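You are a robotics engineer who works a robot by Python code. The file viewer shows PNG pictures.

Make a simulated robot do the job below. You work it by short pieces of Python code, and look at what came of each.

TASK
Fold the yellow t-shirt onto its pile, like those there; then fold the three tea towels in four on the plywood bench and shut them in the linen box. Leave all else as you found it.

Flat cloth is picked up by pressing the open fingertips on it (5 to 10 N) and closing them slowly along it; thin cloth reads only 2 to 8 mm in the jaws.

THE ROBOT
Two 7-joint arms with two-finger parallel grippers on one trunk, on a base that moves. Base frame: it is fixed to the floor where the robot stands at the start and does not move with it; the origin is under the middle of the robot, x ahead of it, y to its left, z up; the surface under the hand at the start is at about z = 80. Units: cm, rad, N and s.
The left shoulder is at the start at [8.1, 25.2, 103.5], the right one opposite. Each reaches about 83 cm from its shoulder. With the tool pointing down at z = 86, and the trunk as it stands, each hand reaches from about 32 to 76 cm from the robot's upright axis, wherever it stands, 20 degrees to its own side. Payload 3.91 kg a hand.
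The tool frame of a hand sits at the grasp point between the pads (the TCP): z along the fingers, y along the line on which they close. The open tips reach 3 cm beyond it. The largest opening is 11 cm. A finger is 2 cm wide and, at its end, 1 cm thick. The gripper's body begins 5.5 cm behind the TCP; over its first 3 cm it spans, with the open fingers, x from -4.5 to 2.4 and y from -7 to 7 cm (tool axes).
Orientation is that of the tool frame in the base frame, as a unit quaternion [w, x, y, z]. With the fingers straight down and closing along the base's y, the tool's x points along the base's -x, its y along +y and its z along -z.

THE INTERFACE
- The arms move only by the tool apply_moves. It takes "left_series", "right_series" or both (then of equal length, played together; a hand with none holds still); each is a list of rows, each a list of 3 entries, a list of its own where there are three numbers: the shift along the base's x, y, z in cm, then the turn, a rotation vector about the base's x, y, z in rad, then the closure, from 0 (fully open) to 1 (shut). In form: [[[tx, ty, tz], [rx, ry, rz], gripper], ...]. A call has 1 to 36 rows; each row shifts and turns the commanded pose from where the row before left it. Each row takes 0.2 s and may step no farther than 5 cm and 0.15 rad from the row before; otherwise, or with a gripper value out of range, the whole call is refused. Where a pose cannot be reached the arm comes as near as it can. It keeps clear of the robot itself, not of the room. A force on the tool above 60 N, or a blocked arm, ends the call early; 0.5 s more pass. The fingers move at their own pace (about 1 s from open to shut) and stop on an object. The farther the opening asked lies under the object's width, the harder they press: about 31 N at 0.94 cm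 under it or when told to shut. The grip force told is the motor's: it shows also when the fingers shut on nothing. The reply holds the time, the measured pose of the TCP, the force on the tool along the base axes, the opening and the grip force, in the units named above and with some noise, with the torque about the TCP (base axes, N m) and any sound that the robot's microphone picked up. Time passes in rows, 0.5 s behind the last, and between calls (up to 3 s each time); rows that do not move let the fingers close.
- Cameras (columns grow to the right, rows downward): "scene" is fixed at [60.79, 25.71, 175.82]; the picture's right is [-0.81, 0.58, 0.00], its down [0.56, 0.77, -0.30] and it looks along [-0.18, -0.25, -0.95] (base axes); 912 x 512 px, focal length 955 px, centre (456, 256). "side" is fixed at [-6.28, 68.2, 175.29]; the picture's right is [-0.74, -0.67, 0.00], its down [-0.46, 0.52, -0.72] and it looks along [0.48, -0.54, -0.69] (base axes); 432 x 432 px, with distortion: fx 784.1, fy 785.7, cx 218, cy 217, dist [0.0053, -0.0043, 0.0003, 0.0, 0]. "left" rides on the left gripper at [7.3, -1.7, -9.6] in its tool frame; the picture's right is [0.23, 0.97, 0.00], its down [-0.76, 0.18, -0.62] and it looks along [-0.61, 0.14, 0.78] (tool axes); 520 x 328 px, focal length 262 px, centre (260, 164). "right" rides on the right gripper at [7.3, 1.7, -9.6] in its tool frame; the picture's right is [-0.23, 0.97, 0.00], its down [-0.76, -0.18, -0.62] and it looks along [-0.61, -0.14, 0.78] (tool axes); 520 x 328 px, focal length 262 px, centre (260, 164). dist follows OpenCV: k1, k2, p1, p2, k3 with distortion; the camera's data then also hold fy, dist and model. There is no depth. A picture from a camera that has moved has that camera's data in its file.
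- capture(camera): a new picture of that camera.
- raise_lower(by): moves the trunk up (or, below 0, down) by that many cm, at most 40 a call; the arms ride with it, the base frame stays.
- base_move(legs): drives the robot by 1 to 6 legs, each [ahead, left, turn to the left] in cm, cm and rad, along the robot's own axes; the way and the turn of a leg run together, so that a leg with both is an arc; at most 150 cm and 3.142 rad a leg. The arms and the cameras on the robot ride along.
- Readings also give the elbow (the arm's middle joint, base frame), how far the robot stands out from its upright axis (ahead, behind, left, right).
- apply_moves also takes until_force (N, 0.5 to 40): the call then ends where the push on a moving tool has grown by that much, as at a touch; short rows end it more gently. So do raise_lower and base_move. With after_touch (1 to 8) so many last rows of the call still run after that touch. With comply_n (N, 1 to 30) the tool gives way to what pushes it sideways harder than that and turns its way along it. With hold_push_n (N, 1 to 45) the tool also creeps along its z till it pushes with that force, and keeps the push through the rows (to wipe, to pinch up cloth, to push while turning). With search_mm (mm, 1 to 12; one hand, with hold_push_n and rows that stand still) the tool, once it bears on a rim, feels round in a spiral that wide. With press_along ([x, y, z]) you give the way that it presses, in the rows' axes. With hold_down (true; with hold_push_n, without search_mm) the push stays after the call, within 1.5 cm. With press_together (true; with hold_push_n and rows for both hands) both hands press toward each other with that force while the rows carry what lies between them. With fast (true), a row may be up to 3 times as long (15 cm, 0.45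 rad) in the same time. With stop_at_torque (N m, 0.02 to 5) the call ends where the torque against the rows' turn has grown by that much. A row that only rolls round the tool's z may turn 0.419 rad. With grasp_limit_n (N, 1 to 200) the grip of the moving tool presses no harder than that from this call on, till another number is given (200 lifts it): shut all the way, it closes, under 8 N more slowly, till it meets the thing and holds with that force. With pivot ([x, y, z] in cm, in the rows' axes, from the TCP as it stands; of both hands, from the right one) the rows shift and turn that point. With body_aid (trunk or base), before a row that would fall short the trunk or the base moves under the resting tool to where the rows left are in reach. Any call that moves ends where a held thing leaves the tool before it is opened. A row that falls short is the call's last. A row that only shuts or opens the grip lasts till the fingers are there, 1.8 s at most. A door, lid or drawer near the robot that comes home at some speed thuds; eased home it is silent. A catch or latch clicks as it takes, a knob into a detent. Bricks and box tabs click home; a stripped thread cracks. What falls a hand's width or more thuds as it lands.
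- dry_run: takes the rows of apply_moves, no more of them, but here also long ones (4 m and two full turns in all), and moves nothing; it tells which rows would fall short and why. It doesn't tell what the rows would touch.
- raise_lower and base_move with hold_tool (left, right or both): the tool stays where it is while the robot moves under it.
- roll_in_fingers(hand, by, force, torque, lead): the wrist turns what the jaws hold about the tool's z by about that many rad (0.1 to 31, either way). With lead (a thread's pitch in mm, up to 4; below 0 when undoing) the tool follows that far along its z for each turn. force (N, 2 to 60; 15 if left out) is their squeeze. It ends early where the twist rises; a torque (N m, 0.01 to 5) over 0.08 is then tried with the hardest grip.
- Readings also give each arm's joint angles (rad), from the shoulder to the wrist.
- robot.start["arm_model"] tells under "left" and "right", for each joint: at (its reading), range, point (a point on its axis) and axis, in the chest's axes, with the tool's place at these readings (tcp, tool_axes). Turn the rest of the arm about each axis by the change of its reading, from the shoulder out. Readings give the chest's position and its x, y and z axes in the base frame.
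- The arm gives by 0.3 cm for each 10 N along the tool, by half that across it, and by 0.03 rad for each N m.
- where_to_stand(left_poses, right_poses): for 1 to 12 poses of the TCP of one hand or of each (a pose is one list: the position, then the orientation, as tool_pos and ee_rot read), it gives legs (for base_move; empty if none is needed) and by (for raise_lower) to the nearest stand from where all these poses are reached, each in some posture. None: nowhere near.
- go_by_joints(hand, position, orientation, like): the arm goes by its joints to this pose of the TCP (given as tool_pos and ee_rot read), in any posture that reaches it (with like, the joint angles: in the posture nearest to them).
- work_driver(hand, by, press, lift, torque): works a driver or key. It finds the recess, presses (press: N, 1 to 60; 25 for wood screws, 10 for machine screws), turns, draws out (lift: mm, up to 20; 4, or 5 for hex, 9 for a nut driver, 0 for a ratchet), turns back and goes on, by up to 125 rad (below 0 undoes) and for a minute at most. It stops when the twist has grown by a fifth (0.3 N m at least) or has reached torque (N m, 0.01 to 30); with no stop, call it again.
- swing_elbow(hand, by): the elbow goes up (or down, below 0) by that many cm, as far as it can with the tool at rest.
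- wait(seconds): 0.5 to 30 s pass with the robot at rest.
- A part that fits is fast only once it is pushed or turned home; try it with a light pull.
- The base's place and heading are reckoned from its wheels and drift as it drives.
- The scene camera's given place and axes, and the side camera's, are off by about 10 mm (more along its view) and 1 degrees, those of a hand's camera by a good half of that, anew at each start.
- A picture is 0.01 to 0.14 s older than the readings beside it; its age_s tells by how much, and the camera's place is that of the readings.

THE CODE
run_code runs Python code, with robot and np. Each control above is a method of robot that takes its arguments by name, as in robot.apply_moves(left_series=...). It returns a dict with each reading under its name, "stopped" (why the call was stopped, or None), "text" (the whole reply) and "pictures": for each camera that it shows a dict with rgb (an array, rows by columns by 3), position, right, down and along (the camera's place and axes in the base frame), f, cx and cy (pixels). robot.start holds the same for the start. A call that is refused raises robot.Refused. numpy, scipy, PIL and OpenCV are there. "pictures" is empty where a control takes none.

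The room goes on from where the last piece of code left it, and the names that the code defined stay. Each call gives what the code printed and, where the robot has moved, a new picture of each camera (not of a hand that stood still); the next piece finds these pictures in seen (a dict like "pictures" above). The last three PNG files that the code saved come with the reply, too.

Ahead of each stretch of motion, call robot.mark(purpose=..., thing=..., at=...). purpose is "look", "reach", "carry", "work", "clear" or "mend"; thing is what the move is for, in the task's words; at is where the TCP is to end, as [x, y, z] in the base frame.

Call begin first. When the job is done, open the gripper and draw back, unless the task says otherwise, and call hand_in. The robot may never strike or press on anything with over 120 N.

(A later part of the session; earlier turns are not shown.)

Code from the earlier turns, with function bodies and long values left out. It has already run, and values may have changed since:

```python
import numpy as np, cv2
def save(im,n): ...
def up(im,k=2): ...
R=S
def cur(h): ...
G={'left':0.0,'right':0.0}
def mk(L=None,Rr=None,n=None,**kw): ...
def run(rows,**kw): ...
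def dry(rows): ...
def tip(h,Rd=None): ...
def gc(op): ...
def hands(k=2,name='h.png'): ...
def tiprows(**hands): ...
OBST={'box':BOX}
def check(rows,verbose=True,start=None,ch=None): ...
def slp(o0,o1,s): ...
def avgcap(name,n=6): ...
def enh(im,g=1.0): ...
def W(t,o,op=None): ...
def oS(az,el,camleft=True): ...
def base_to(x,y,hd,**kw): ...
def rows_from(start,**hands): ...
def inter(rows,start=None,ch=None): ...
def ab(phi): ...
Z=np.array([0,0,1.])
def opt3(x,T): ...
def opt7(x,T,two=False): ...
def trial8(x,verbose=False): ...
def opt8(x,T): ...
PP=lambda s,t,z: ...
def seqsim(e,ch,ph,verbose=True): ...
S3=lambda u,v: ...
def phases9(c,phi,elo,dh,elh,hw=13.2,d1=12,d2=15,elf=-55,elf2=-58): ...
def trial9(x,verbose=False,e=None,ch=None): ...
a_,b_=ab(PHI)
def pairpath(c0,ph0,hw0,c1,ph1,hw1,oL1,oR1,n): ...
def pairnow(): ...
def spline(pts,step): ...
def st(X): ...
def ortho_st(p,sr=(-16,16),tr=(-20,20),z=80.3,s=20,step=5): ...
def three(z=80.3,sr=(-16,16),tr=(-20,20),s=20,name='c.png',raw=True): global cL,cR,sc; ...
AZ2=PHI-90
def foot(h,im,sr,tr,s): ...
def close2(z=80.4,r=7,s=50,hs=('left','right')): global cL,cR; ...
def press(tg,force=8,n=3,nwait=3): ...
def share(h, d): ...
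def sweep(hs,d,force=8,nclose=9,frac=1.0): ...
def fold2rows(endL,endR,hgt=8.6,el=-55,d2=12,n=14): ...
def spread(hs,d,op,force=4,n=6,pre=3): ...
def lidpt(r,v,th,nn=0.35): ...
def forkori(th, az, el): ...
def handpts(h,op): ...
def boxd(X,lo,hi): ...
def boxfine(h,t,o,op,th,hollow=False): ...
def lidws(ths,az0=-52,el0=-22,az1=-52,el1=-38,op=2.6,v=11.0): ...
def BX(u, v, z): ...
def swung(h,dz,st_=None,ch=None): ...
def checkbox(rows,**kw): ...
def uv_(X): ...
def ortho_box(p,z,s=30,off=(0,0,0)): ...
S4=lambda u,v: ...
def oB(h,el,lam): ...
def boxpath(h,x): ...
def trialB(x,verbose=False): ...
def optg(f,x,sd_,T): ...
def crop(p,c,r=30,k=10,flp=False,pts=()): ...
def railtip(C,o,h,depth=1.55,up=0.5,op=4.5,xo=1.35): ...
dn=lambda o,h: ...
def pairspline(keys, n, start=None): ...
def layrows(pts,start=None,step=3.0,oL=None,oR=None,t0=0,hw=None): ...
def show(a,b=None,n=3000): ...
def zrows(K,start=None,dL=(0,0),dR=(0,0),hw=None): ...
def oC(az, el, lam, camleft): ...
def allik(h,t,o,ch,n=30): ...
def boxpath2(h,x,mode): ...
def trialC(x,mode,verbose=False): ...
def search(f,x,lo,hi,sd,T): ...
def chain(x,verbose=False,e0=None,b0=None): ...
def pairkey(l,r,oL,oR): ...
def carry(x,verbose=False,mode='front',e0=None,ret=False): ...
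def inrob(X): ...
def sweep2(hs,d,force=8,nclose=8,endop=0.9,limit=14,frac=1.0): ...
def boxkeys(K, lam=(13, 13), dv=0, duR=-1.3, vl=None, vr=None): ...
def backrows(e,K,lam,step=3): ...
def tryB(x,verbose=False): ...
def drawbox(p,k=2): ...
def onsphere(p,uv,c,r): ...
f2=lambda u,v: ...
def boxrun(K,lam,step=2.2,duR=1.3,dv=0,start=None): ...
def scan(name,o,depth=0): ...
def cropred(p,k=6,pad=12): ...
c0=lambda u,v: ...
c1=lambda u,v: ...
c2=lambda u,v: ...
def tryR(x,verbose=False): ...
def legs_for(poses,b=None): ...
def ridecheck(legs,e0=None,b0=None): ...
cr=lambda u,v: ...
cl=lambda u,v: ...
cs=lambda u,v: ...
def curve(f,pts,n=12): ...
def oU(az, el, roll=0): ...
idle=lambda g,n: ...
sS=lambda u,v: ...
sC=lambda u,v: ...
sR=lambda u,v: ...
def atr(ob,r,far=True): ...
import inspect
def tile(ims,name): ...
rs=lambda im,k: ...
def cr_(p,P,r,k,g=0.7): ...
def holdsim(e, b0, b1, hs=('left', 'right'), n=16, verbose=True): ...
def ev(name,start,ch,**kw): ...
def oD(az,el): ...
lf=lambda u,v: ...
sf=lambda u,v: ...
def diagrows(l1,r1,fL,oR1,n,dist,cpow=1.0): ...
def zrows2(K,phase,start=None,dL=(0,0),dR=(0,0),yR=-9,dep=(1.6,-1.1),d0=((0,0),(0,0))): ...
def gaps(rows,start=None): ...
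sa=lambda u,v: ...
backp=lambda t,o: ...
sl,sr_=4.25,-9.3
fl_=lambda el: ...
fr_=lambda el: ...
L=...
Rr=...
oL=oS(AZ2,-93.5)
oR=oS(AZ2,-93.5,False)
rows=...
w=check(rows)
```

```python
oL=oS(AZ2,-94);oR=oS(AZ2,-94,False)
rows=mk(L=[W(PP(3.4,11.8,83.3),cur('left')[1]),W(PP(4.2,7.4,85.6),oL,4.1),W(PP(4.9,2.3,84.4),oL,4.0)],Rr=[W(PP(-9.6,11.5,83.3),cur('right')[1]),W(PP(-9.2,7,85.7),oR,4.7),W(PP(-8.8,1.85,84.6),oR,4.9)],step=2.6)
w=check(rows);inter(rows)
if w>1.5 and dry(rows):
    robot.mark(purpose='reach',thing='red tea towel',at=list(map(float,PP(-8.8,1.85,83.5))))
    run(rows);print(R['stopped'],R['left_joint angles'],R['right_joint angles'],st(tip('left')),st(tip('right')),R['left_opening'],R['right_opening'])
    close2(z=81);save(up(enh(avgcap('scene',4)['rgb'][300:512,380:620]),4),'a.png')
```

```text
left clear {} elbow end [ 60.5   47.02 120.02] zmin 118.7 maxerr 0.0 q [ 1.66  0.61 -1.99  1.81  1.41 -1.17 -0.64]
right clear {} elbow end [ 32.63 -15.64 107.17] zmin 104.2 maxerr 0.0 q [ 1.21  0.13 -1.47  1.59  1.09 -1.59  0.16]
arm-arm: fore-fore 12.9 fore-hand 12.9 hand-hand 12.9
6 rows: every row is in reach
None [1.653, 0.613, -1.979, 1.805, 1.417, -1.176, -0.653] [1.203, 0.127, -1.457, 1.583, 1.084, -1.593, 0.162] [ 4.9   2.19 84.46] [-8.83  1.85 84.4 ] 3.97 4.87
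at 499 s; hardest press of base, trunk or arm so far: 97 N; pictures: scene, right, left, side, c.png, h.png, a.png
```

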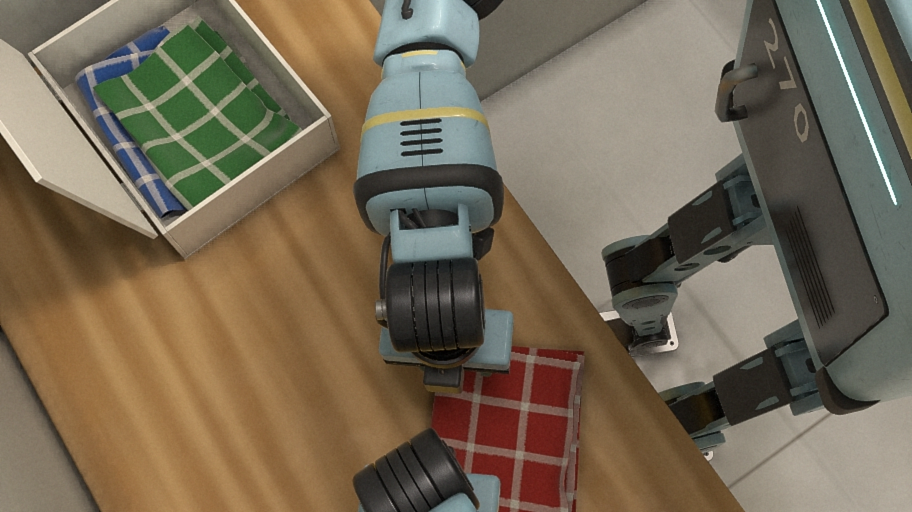

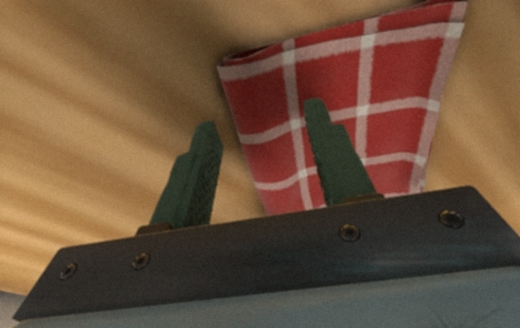

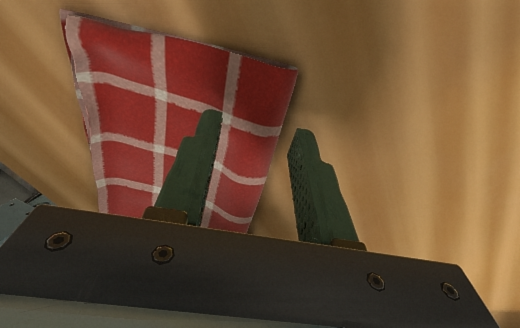

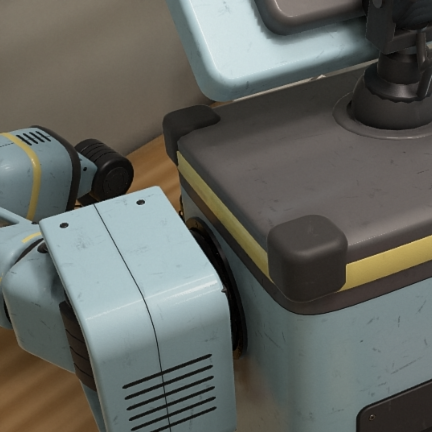

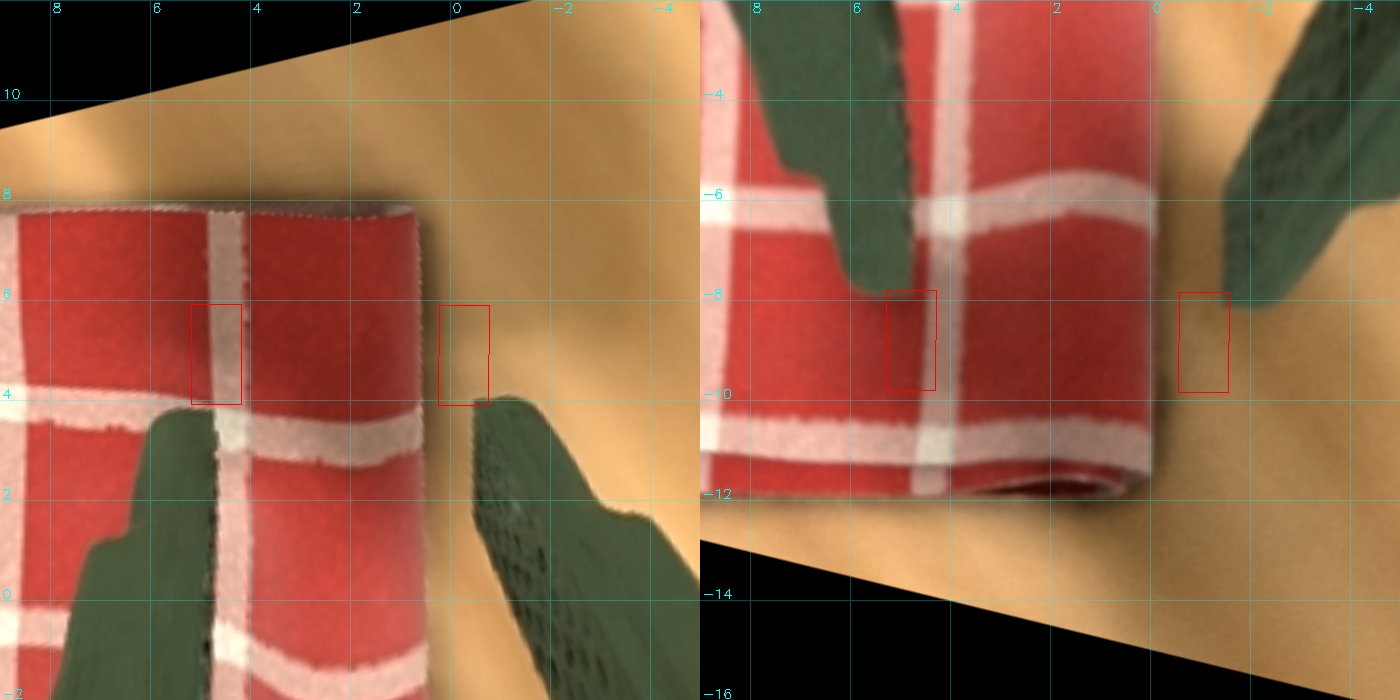

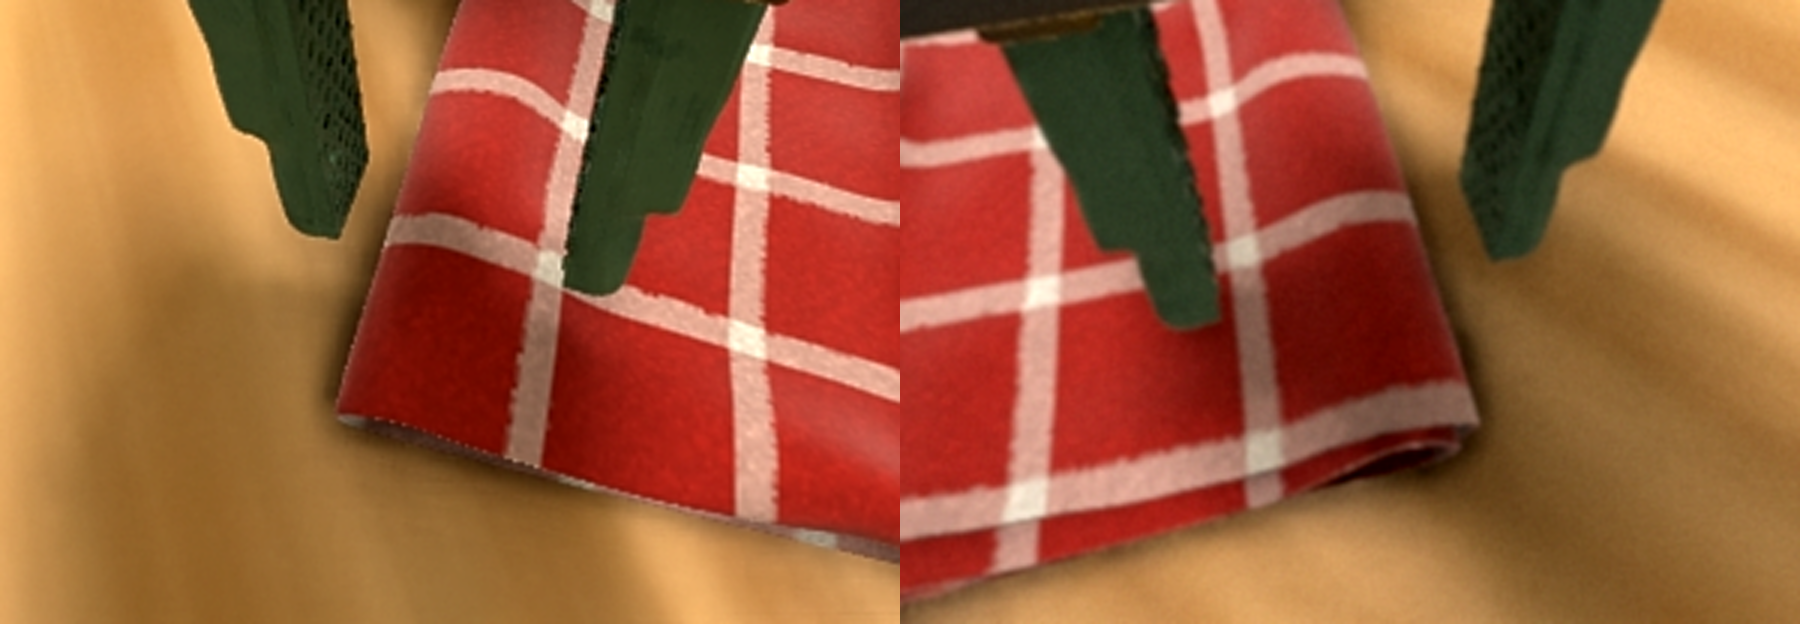

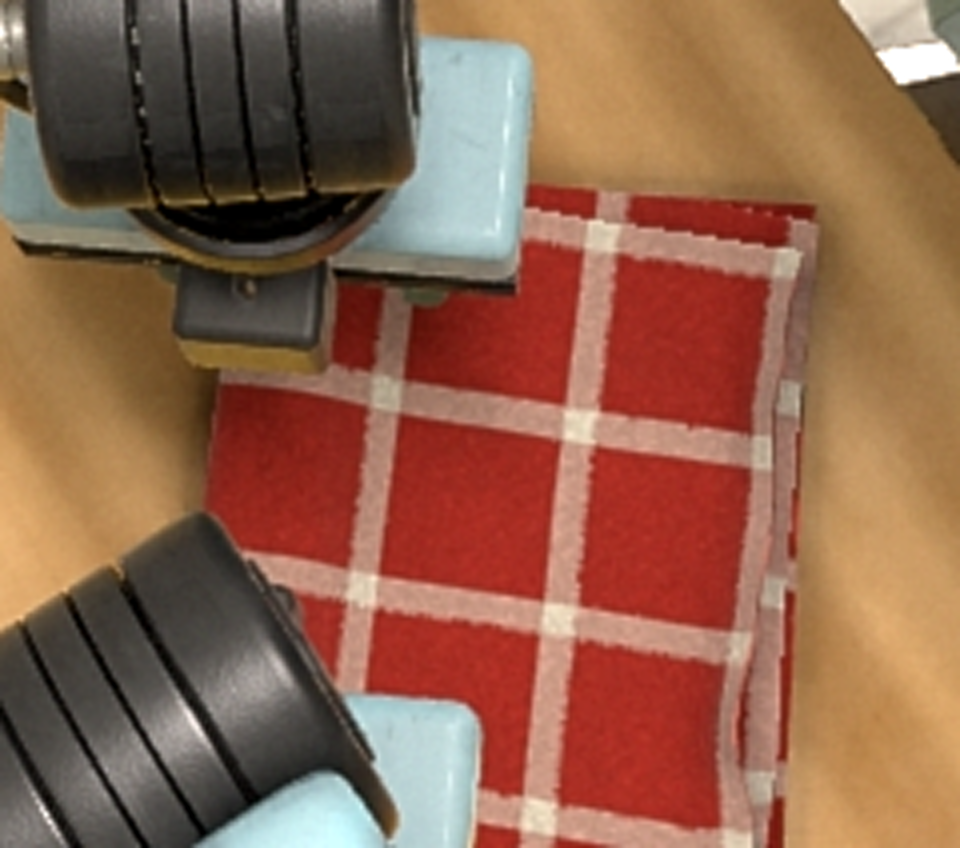

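```python
tq0={h:np.array(R[h+'_wrist_torque']) for h in('left','right')};f0={h:np.array(R[h+'_force']) for h in tq0}
press({'left':(PP(4.9,2.15,81.2),oS(AZ2,-94),4.0),'right':(PP(-8.8,1.9,81.7),oS(AZ2,-94,False),4.9)},n=3,nwait=5)
print(R['stopped'])
for h in tq0: print(h,st(tip(h)),share(h,b_))
close2(z=80.8)
```

```text
None
left [ 4.9   2.16 79.95] (-0.7, array([-0.9,  0.7, 10.1]))
right [-8.81  1.9  80.41] (-0.31, array([ 0.6, -1.7,  8.5]))
at 501 s; hardest press of base, trunk or arm so far: 97 N; pictures: scene, right, left, side, c.png, h.png
```

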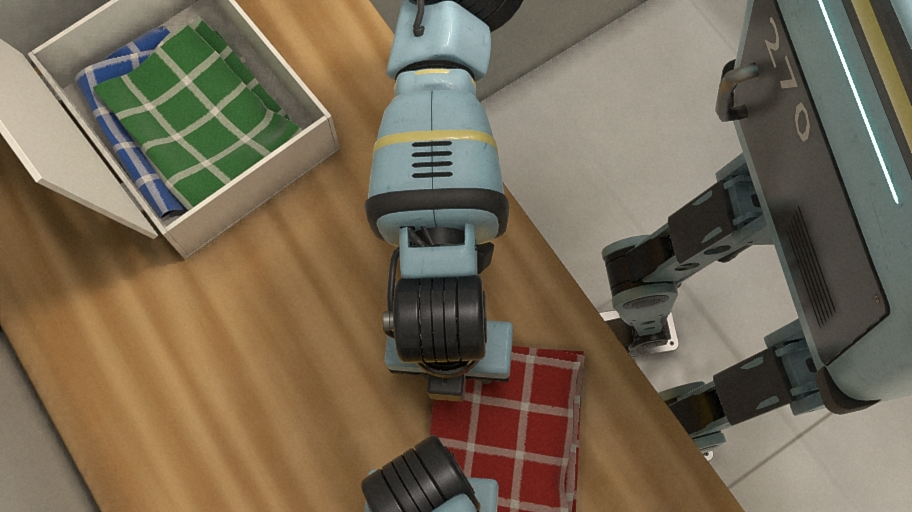

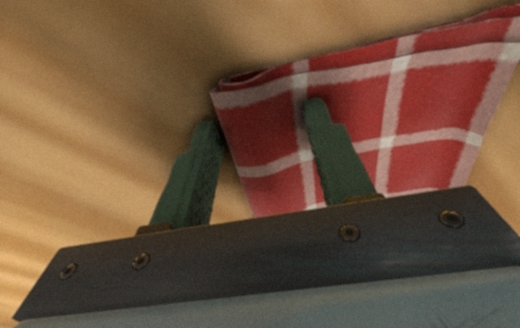

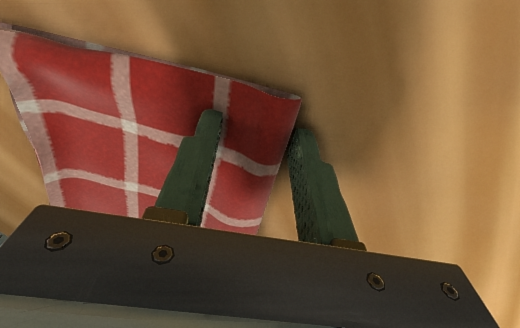

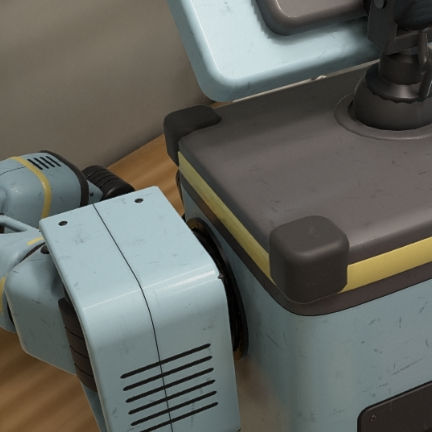

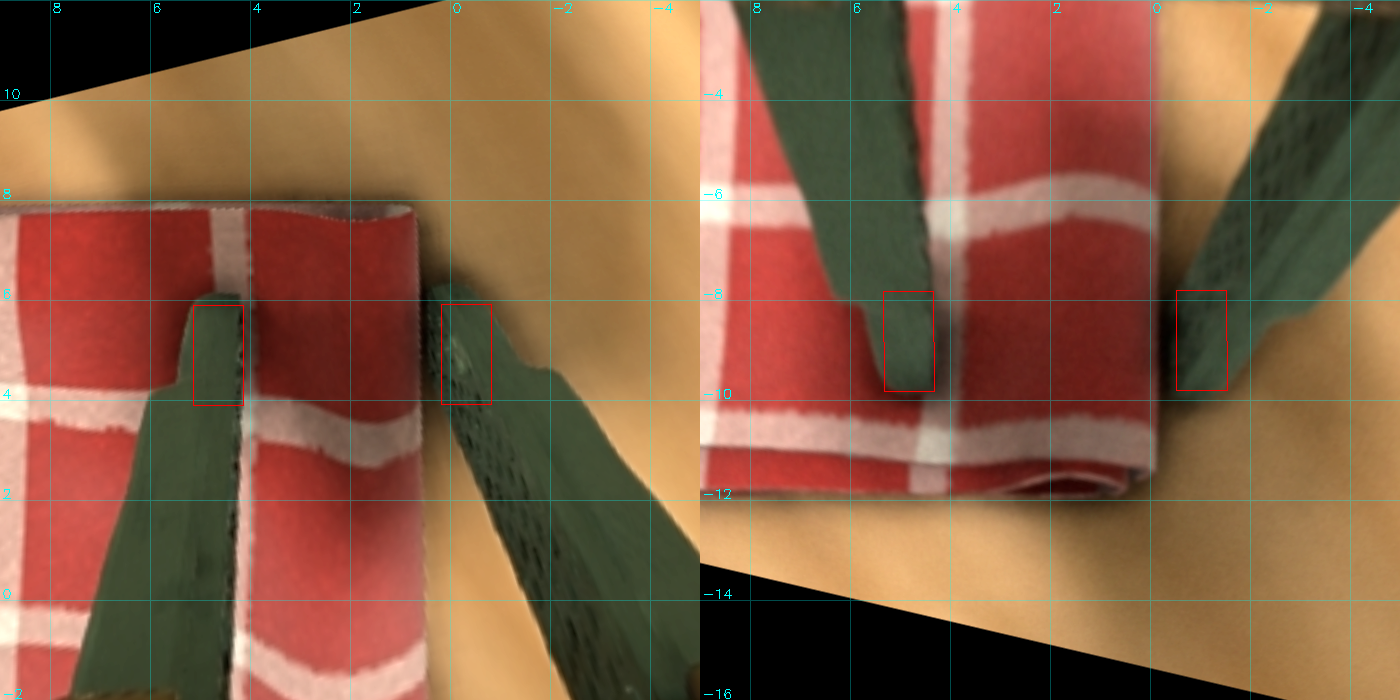

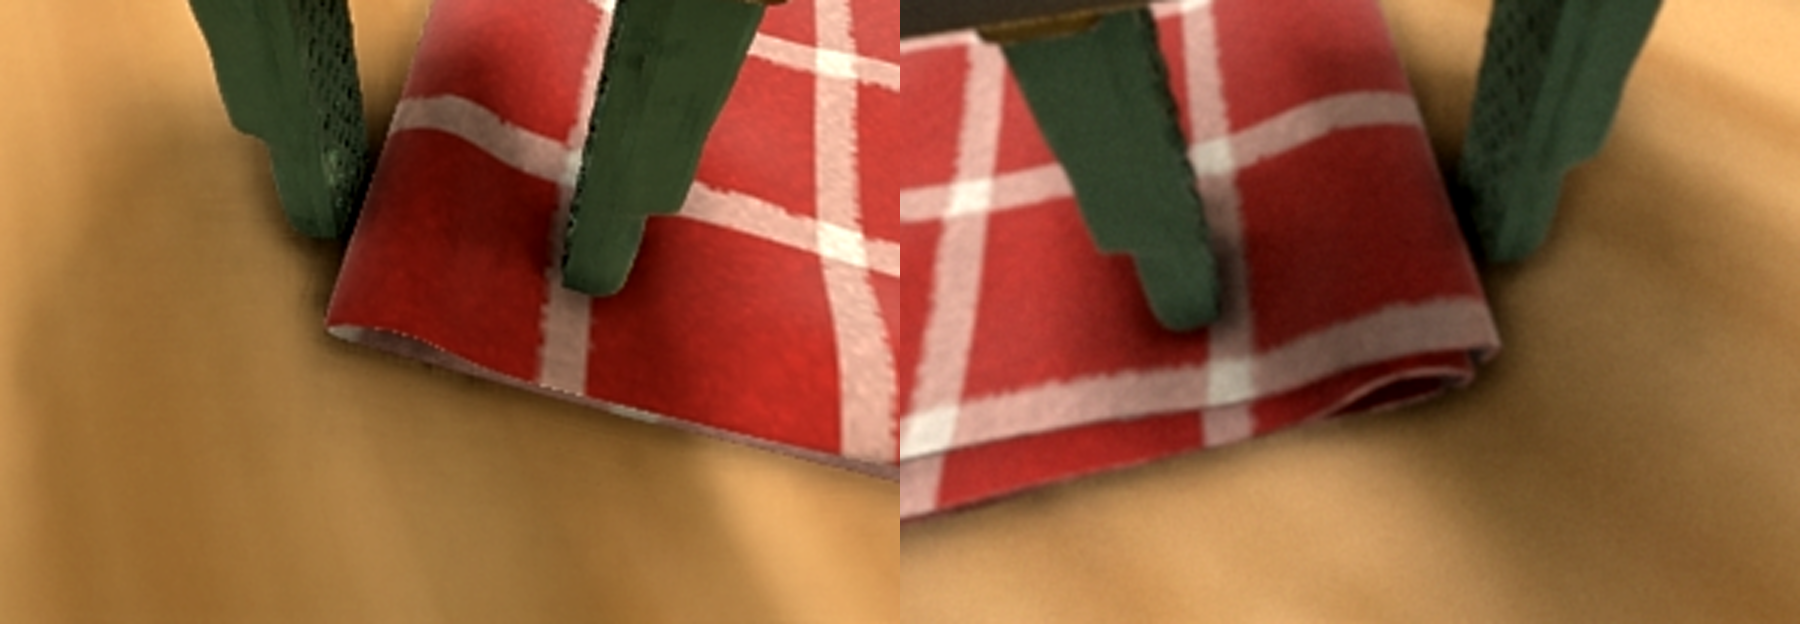

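```python
rows={};n=9
for h in('left','right'):
    op=R[h+'_opening'];s=b_*(op-1.3)/2/n;g0=G[h];g1=gc(0.95)
    rows[h+'_series']=[[list(map(float,s)),[0,0,0],float(g0+(g1-g0)*(i+1)/n)] for i in range(n)]+[[[0,0,0],[0,0,0],1.0]]*2
run(rows,hold_push_n=8,press_along=[0,0,-1],grasp_limit_n=15)
print(R['stopped'],R['left_opening'],R['right_opening'],R['left_grasp_force'],R['right_grasp_force'],st(tip('left')),st(tip('right')))
close2(z=80.8)
```

```text
None 0.96 0.93 14.8 9.6 [ 4.79  3.41 80.1 ] [-8.62  3.57 80.48]
at 504 s; hardest press of base, trunk or arm so far: 97 N; pictures: scene, right, left, side, c.png, h.png
```

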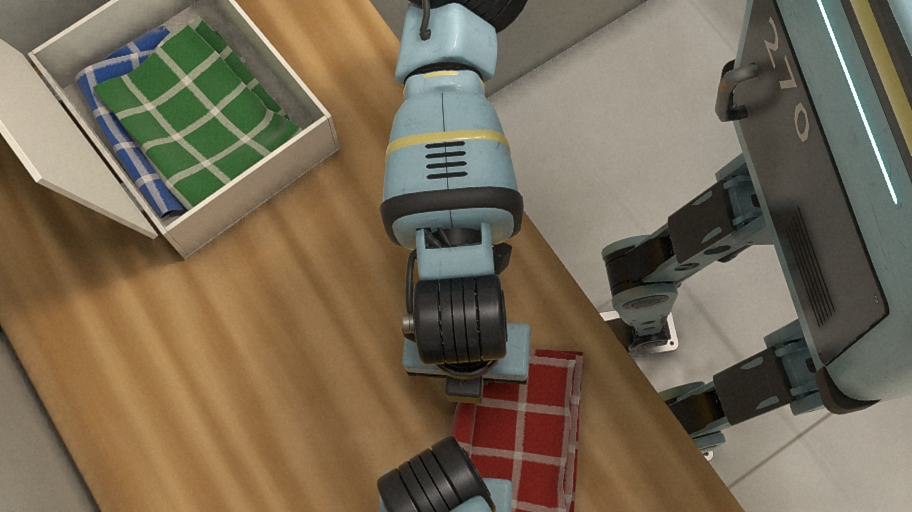

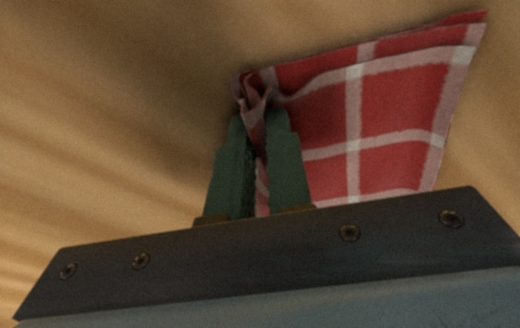

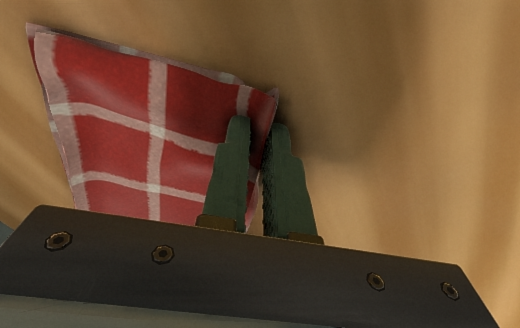

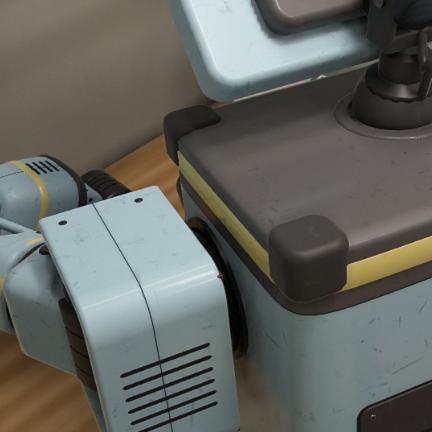

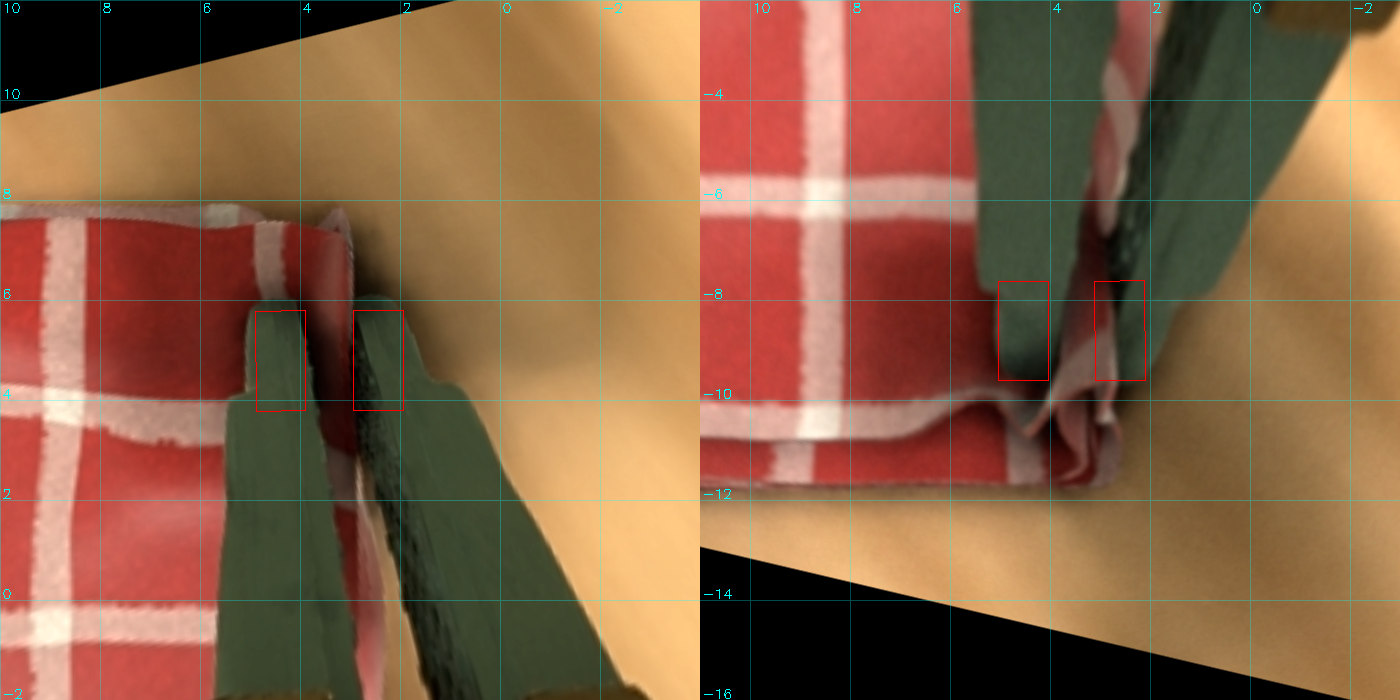

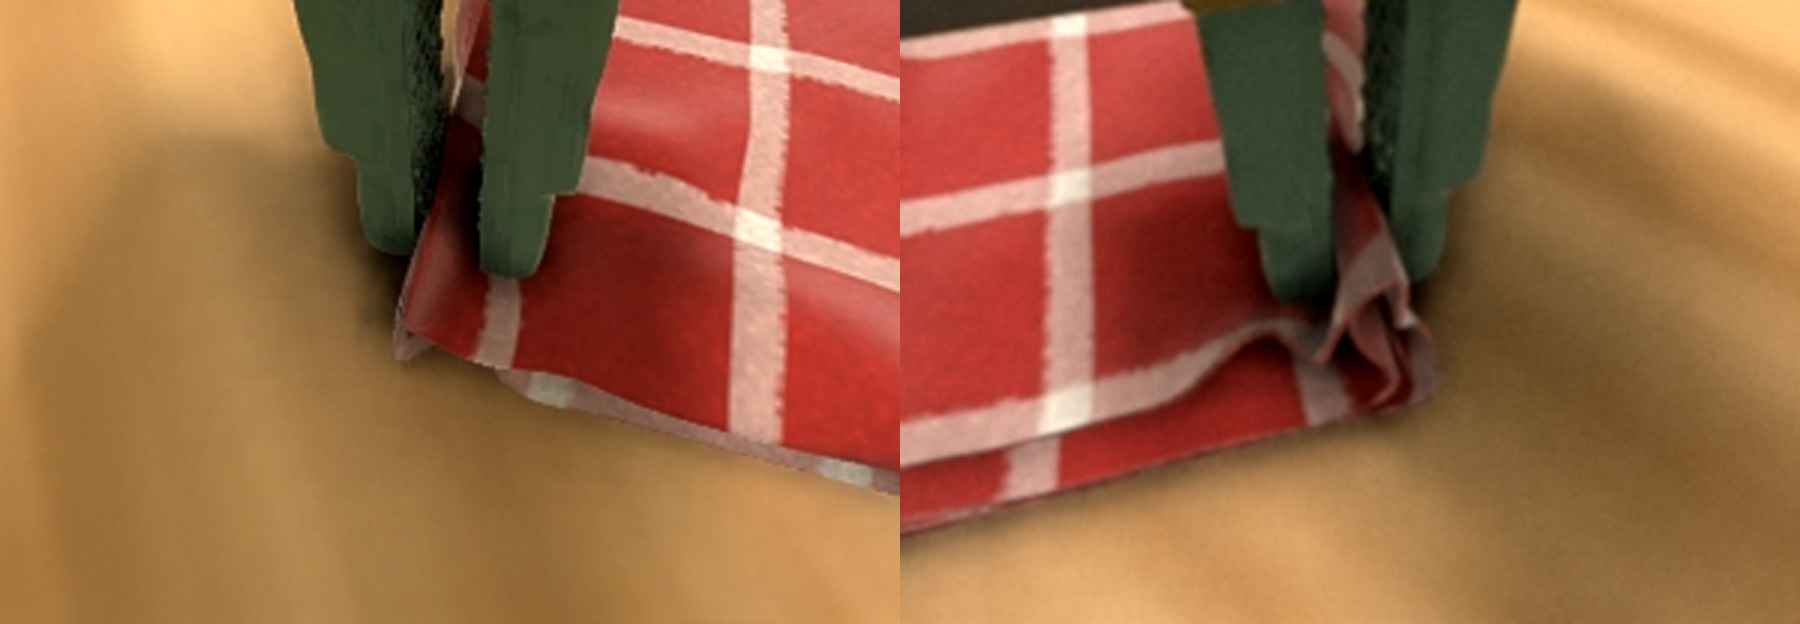

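```python
a,b=ab(-10);c=np.array([55.4,-2,103.])
oTL,oTR=oC(-10,-85,5,True),oC(-10,-85,5,False)
oL0,oR0=cur('left')[1],cur('right')[1];k0=pairkey(tip('left'),tip('right'),oL0,oR0);print(k0[:3])
dz0=(tip('left')-tip('right'))[2]
keys=[(k0[0]+Z*2.5+b_*0.3,k0[1],k0[2],oL0,oR0),(PP(-2.2,5.0,91.2),-42,6.7,slp(oL0,oTL,.12),slp(oR0,oTR,.12)),(np.array([55.4,-2,103.2]),-10,6.7,oTL,oTR)]
Lp,Rp=pairspline(keys,17,start=k0)
dz=[dz0+(0.4-dz0)*min(1,(p[0][2]-80.3)/11) for p in Lp]
rows=tiprows(left=[(tip('left'),oL0,1)]+[(p+Z*d/2,o,1) for (p,o),d in zip(Lp,dz)],right=[(tip('right'),oR0,1)]+[(p-Z*d/2,o,1) for (p,o),d in zip(Rp,dz)])
w=check(rows);inter(rows)
STB=np.array([16.4,18.3,-.635]);OB=OBST.pop('box');ridecheck(legs_for([STB]),check.ends);OBST['box']=OB
if w>1.5 and dry(rows):
    robot.mark(purpose='carry',thing='red tea towel',at=list(map(float,BX(6.7,4.8,88))))
    run(rows);print(R['stopped'],R['left_opening'],R['right_opening'],R['left_grasp_force'],R['right_grasp_force'],R['left_elbow'],R['right_elbow'],R['left_joint angles'],R['right_joint angles'])
    hands()
```

```text
(array([53.63, 16.11, 80.29]), np.float64(-42.67463760336261), np.float64(6.703348712043831))
left clear {} elbow end [ 60.13  37.03 128.83] zmin 117.3 maxerr 0.0 q [ 1.92  0.32 -1.72  1.76  1.59 -1.36  0.11]
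right clear {} elbow end [ 30.02 -26.39 118.59] zmin 104.9 maxerr 0.0 q [ 1.55  0.46 -1.28  1.74  1.28 -1.82 -0.61]
arm-arm: fore-fore 13.4 fore-hand 13.3 hand-hand 13.3
ride end [16.4  18.3  -0.64] {'rbody/lid': 7.9, 'relb/Rwall': 5.2} {'left': array([ 53. ,  -5.9, 106.4]), 'right': array([ 47.9, -18.3, 106. ])}
18 rows: every row is in reach
None 0.4 0.43 16.5 12.7 [60.3, 37.21, 128.29] [29.88, -27.01, 120.59] [1.899, 0.326, -1.712, 1.759, 1.583, -1.374, 0.112] [1.627, 0.48, -1.389, 1.756, 1.342, -1.737, -0.578]
at 508 s; hardest press of base, trunk or arm so far: 97 N; pictures: scene, right, left, side, h.png
```

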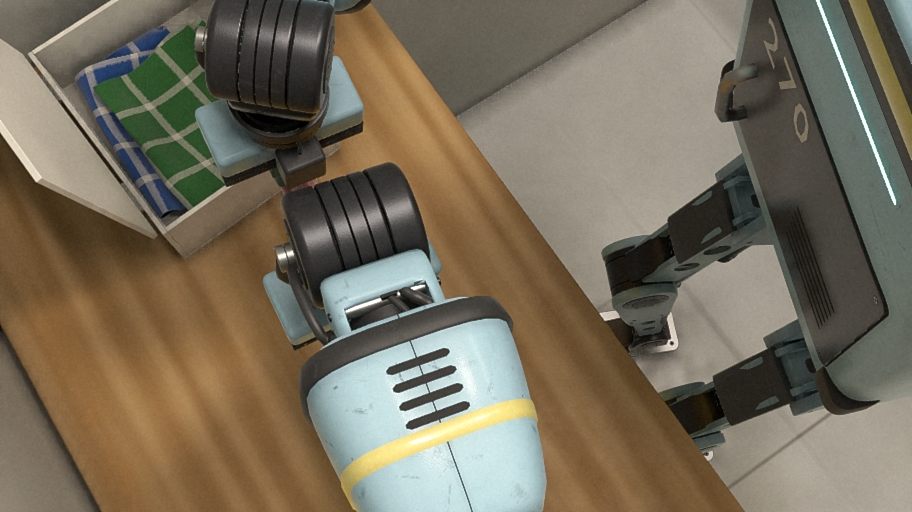

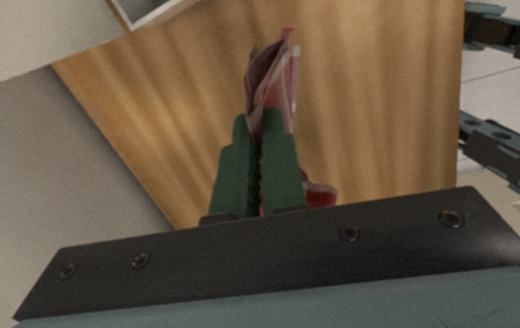

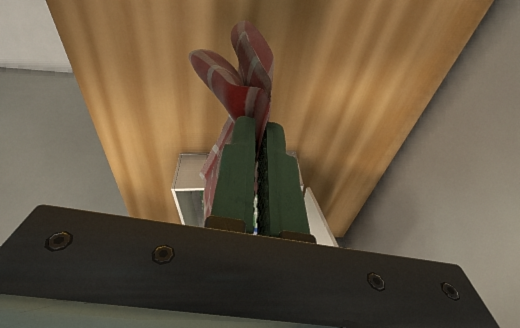

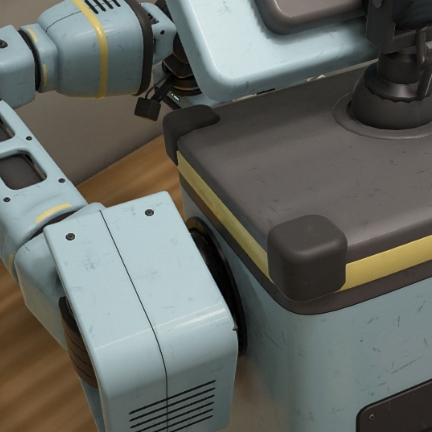

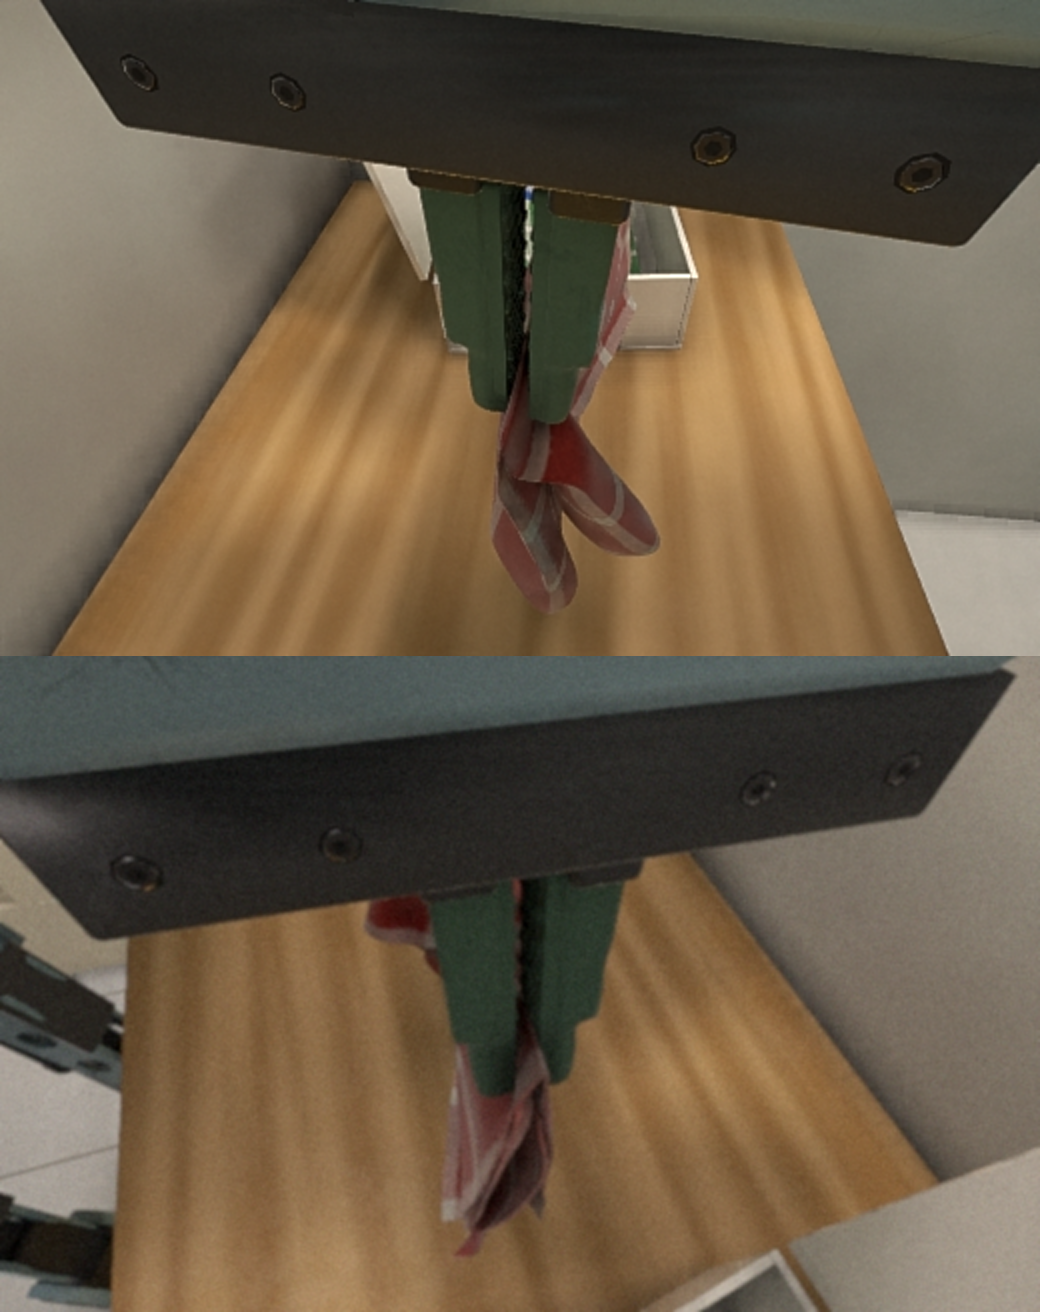

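```python
base_to(*STB);print(R['stopped'],R['robot x, y, heading'],uv_(tip('left')),uv_(tip('right')),R['right_elbow'],R['left_opening'],R['right_opening'])
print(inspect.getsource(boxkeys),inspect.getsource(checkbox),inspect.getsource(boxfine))
def boxkeys2(K,lam=(13,13),duR=0.8,dzR=(-0.4,0.4),vl=-8.6,vr=4.8):
    L=[(BX(k[0],vl,k[1]),oB('left',k[2],lam[0])) for k in K]
    Rr=[(BX(k[0]+duR*k[3],vr,k[1]+dzR[0]*(1-k[3])+dzR[1]*k[3]),oB('right',k[2],lam[1])) for k in K]
    return L,Rr
L,Rr=boxkeys2([(20.6,102.2,-88,0)])
k0=pairkey(tip('left'),tip('right'),cur('left')[1],cur('right')[1]);k1=pairkey(L[0][0],Rr[0][0],L[0][1],Rr[0][1])
Lp,Rp=pairspline([k1],9,start=k0)
rows=tiprows(left=[(p+Z*.2,o) for p,o in Lp],right=[(p-Z*.2,o) for p,o in Rp])
w=checkbox(rows);inter(rows);e=dict(check.ends)
Kred=[(20.6,102.2,-88,0),(22,99.4,-95,0),(21,96.6,-94,0),(17.5,94.2,-90,0.1),(13.5,92,-85,.3),(9,88.9,-79,.7),(5.8,86.1,-76,1)]
L2,R2=boxkeys2(spline(np.array(Kred),2.2));r2=rows_from(e,left=L2,right=R2);checkbox(r2,start=e)
if w>1.5 and not R['stopped'] and dry({k:rows[k]+r2[k] for k in rows}):
    run(rows);print(R['stopped'],uv_(tip('left')),uv_(tip('right')),R['right_elbow'],R['left_opening'],R['right_opening'])
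    cR=avgcap('right',5);cL=avgcap('left',5);save(np.vstack([drawbox(cL),drawbox(cR)]),'h.png')
```

```text
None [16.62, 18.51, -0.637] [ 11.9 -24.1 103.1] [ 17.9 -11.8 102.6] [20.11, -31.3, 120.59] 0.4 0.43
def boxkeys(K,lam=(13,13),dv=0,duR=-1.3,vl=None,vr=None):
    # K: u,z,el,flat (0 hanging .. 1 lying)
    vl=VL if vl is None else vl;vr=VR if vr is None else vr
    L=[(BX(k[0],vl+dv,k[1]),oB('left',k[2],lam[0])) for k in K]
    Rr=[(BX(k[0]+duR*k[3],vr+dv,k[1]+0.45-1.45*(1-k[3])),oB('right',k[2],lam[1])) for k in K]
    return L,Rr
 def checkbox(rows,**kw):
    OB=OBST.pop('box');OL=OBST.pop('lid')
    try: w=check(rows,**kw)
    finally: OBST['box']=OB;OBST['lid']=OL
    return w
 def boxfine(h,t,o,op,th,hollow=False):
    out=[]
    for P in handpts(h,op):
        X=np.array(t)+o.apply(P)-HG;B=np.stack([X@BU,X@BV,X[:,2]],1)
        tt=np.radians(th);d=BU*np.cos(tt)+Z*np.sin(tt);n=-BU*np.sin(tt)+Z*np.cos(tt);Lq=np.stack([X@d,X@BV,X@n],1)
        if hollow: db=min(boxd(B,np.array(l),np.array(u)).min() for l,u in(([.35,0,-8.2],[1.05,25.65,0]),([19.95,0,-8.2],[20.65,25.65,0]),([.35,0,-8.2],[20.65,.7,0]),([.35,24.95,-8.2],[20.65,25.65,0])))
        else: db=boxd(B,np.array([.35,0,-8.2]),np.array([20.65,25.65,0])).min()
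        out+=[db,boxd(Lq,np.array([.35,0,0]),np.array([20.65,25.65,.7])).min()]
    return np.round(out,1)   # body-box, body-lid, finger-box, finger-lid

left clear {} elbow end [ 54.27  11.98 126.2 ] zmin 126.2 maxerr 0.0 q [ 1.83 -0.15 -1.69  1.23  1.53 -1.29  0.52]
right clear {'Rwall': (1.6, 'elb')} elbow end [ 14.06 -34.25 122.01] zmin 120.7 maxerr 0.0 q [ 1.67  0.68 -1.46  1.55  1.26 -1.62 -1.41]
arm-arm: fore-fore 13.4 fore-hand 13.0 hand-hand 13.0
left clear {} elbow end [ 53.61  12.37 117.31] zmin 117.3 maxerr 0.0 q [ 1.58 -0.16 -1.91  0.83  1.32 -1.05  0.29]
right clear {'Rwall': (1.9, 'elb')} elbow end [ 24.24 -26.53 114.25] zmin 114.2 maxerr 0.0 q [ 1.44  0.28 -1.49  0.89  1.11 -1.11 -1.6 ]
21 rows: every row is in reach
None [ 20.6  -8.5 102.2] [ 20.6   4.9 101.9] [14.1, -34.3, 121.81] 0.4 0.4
at 514 s; hardest press of base, trunk or arm so far: 97 N; pictures: scene, right, left, side, h.png
```

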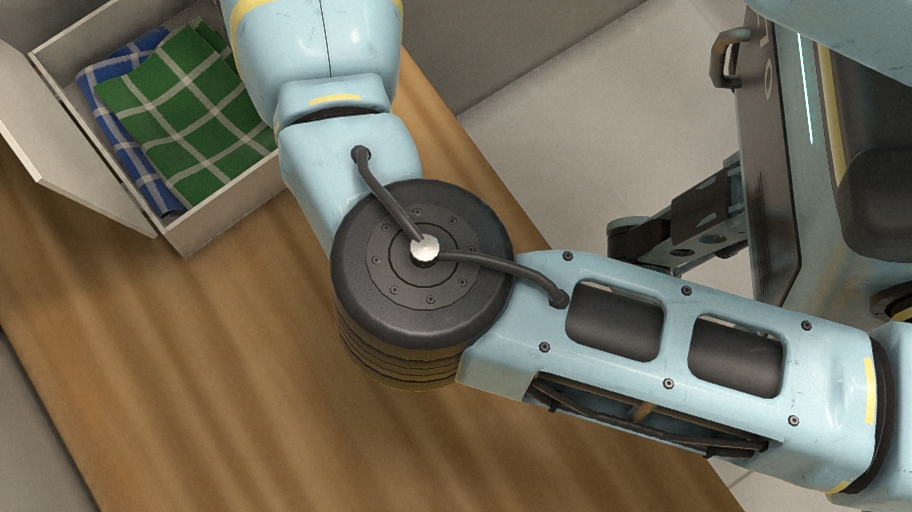

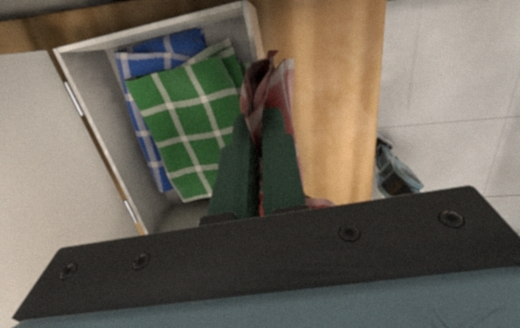

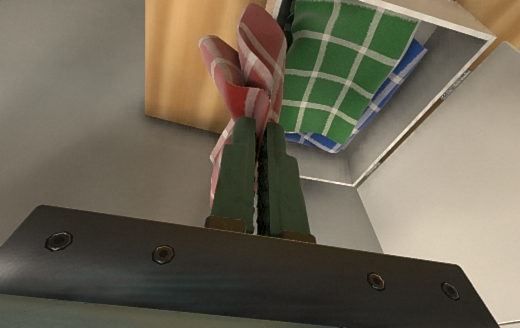

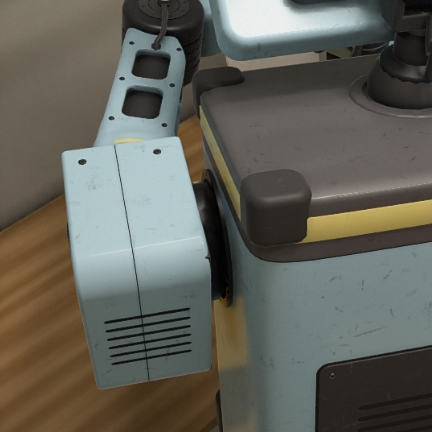

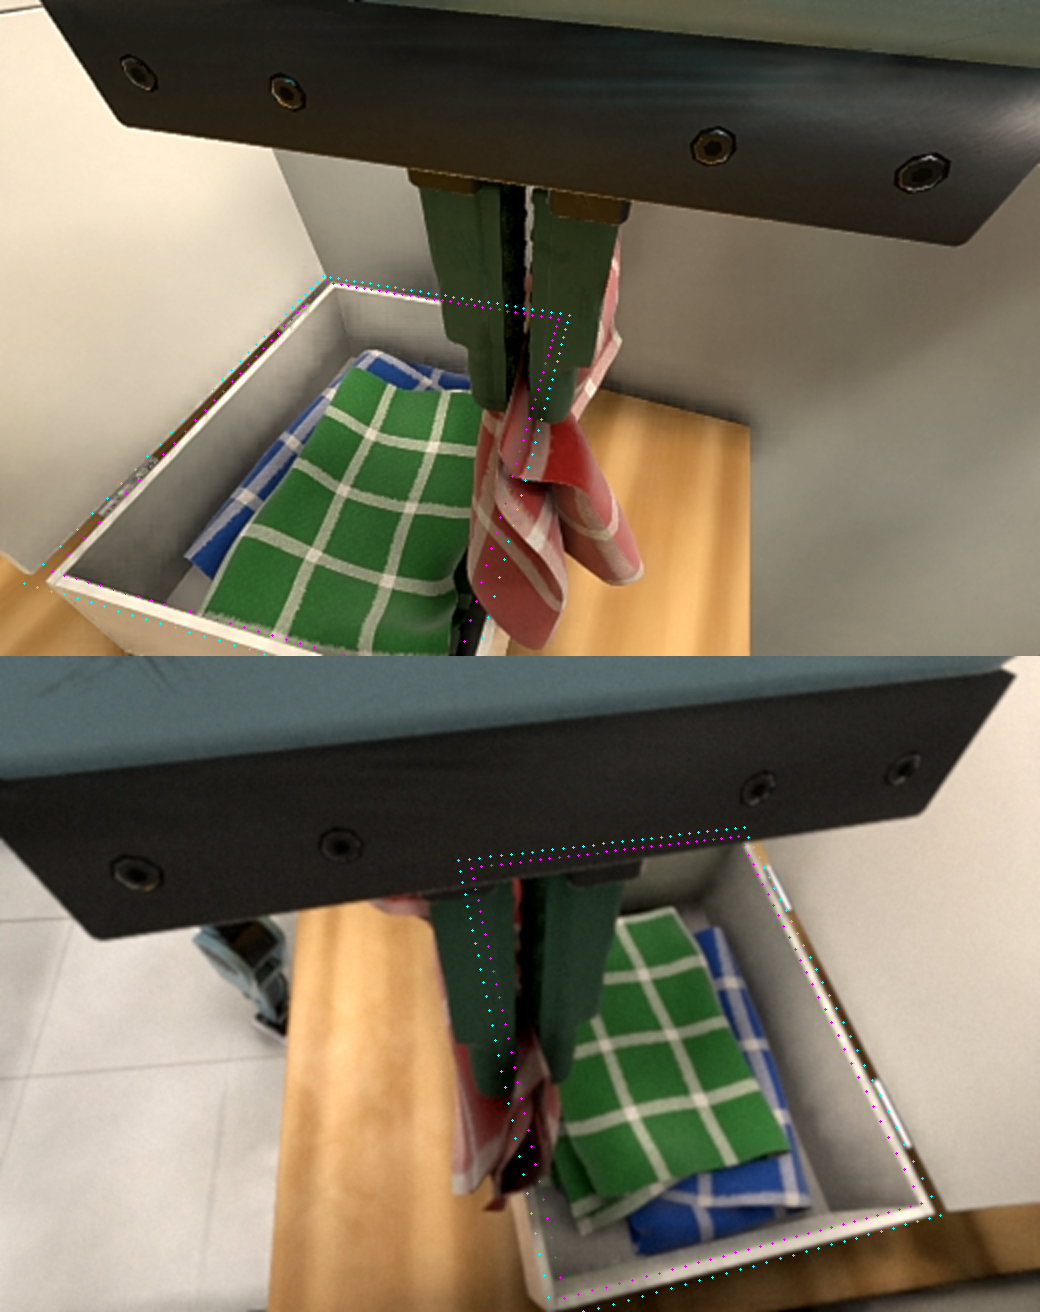

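```python
for nm,uv in(('front L',(635,578)),('back L',(540,645)),('back L inner',(472,585))): print(nm,uv_(onsphere(cL,f2(*uv),tip('left'),11.9)))
for nm,uv in(('R a',(495,1208-656)),('R b',(457,1190-656)),('R c',(550,1172-656))): print(nm,uv_(onsphere(cR,f2(*uv),tip('right'),11.2)))
print(np.min([boxfine('left',*w_,0.6,103,True) for w_ in L2],0),np.min([boxfine('right',*w_,0.6,103,True) for w_ in R2],0))
save(np.hstack([ortho_box(cL,83),ortho_box(cR,83)]),'c.png')
```

```text
front L [25.3 -7.4 91.3]
back L [ 22.  -10.5  90.6]
back L inner [18.8 -8.9 90.4]
R a [21.3  7.9 91.1]
R b [22.8  6.9 91.1]
R c [18.6  7.  91. ]
[3.1 3.5 1.8 5.8] [4.6 4.3 4.3 6.6]
at 514 s; hardest press of base, trunk or arm so far: 97 N; pictures: c.png
```

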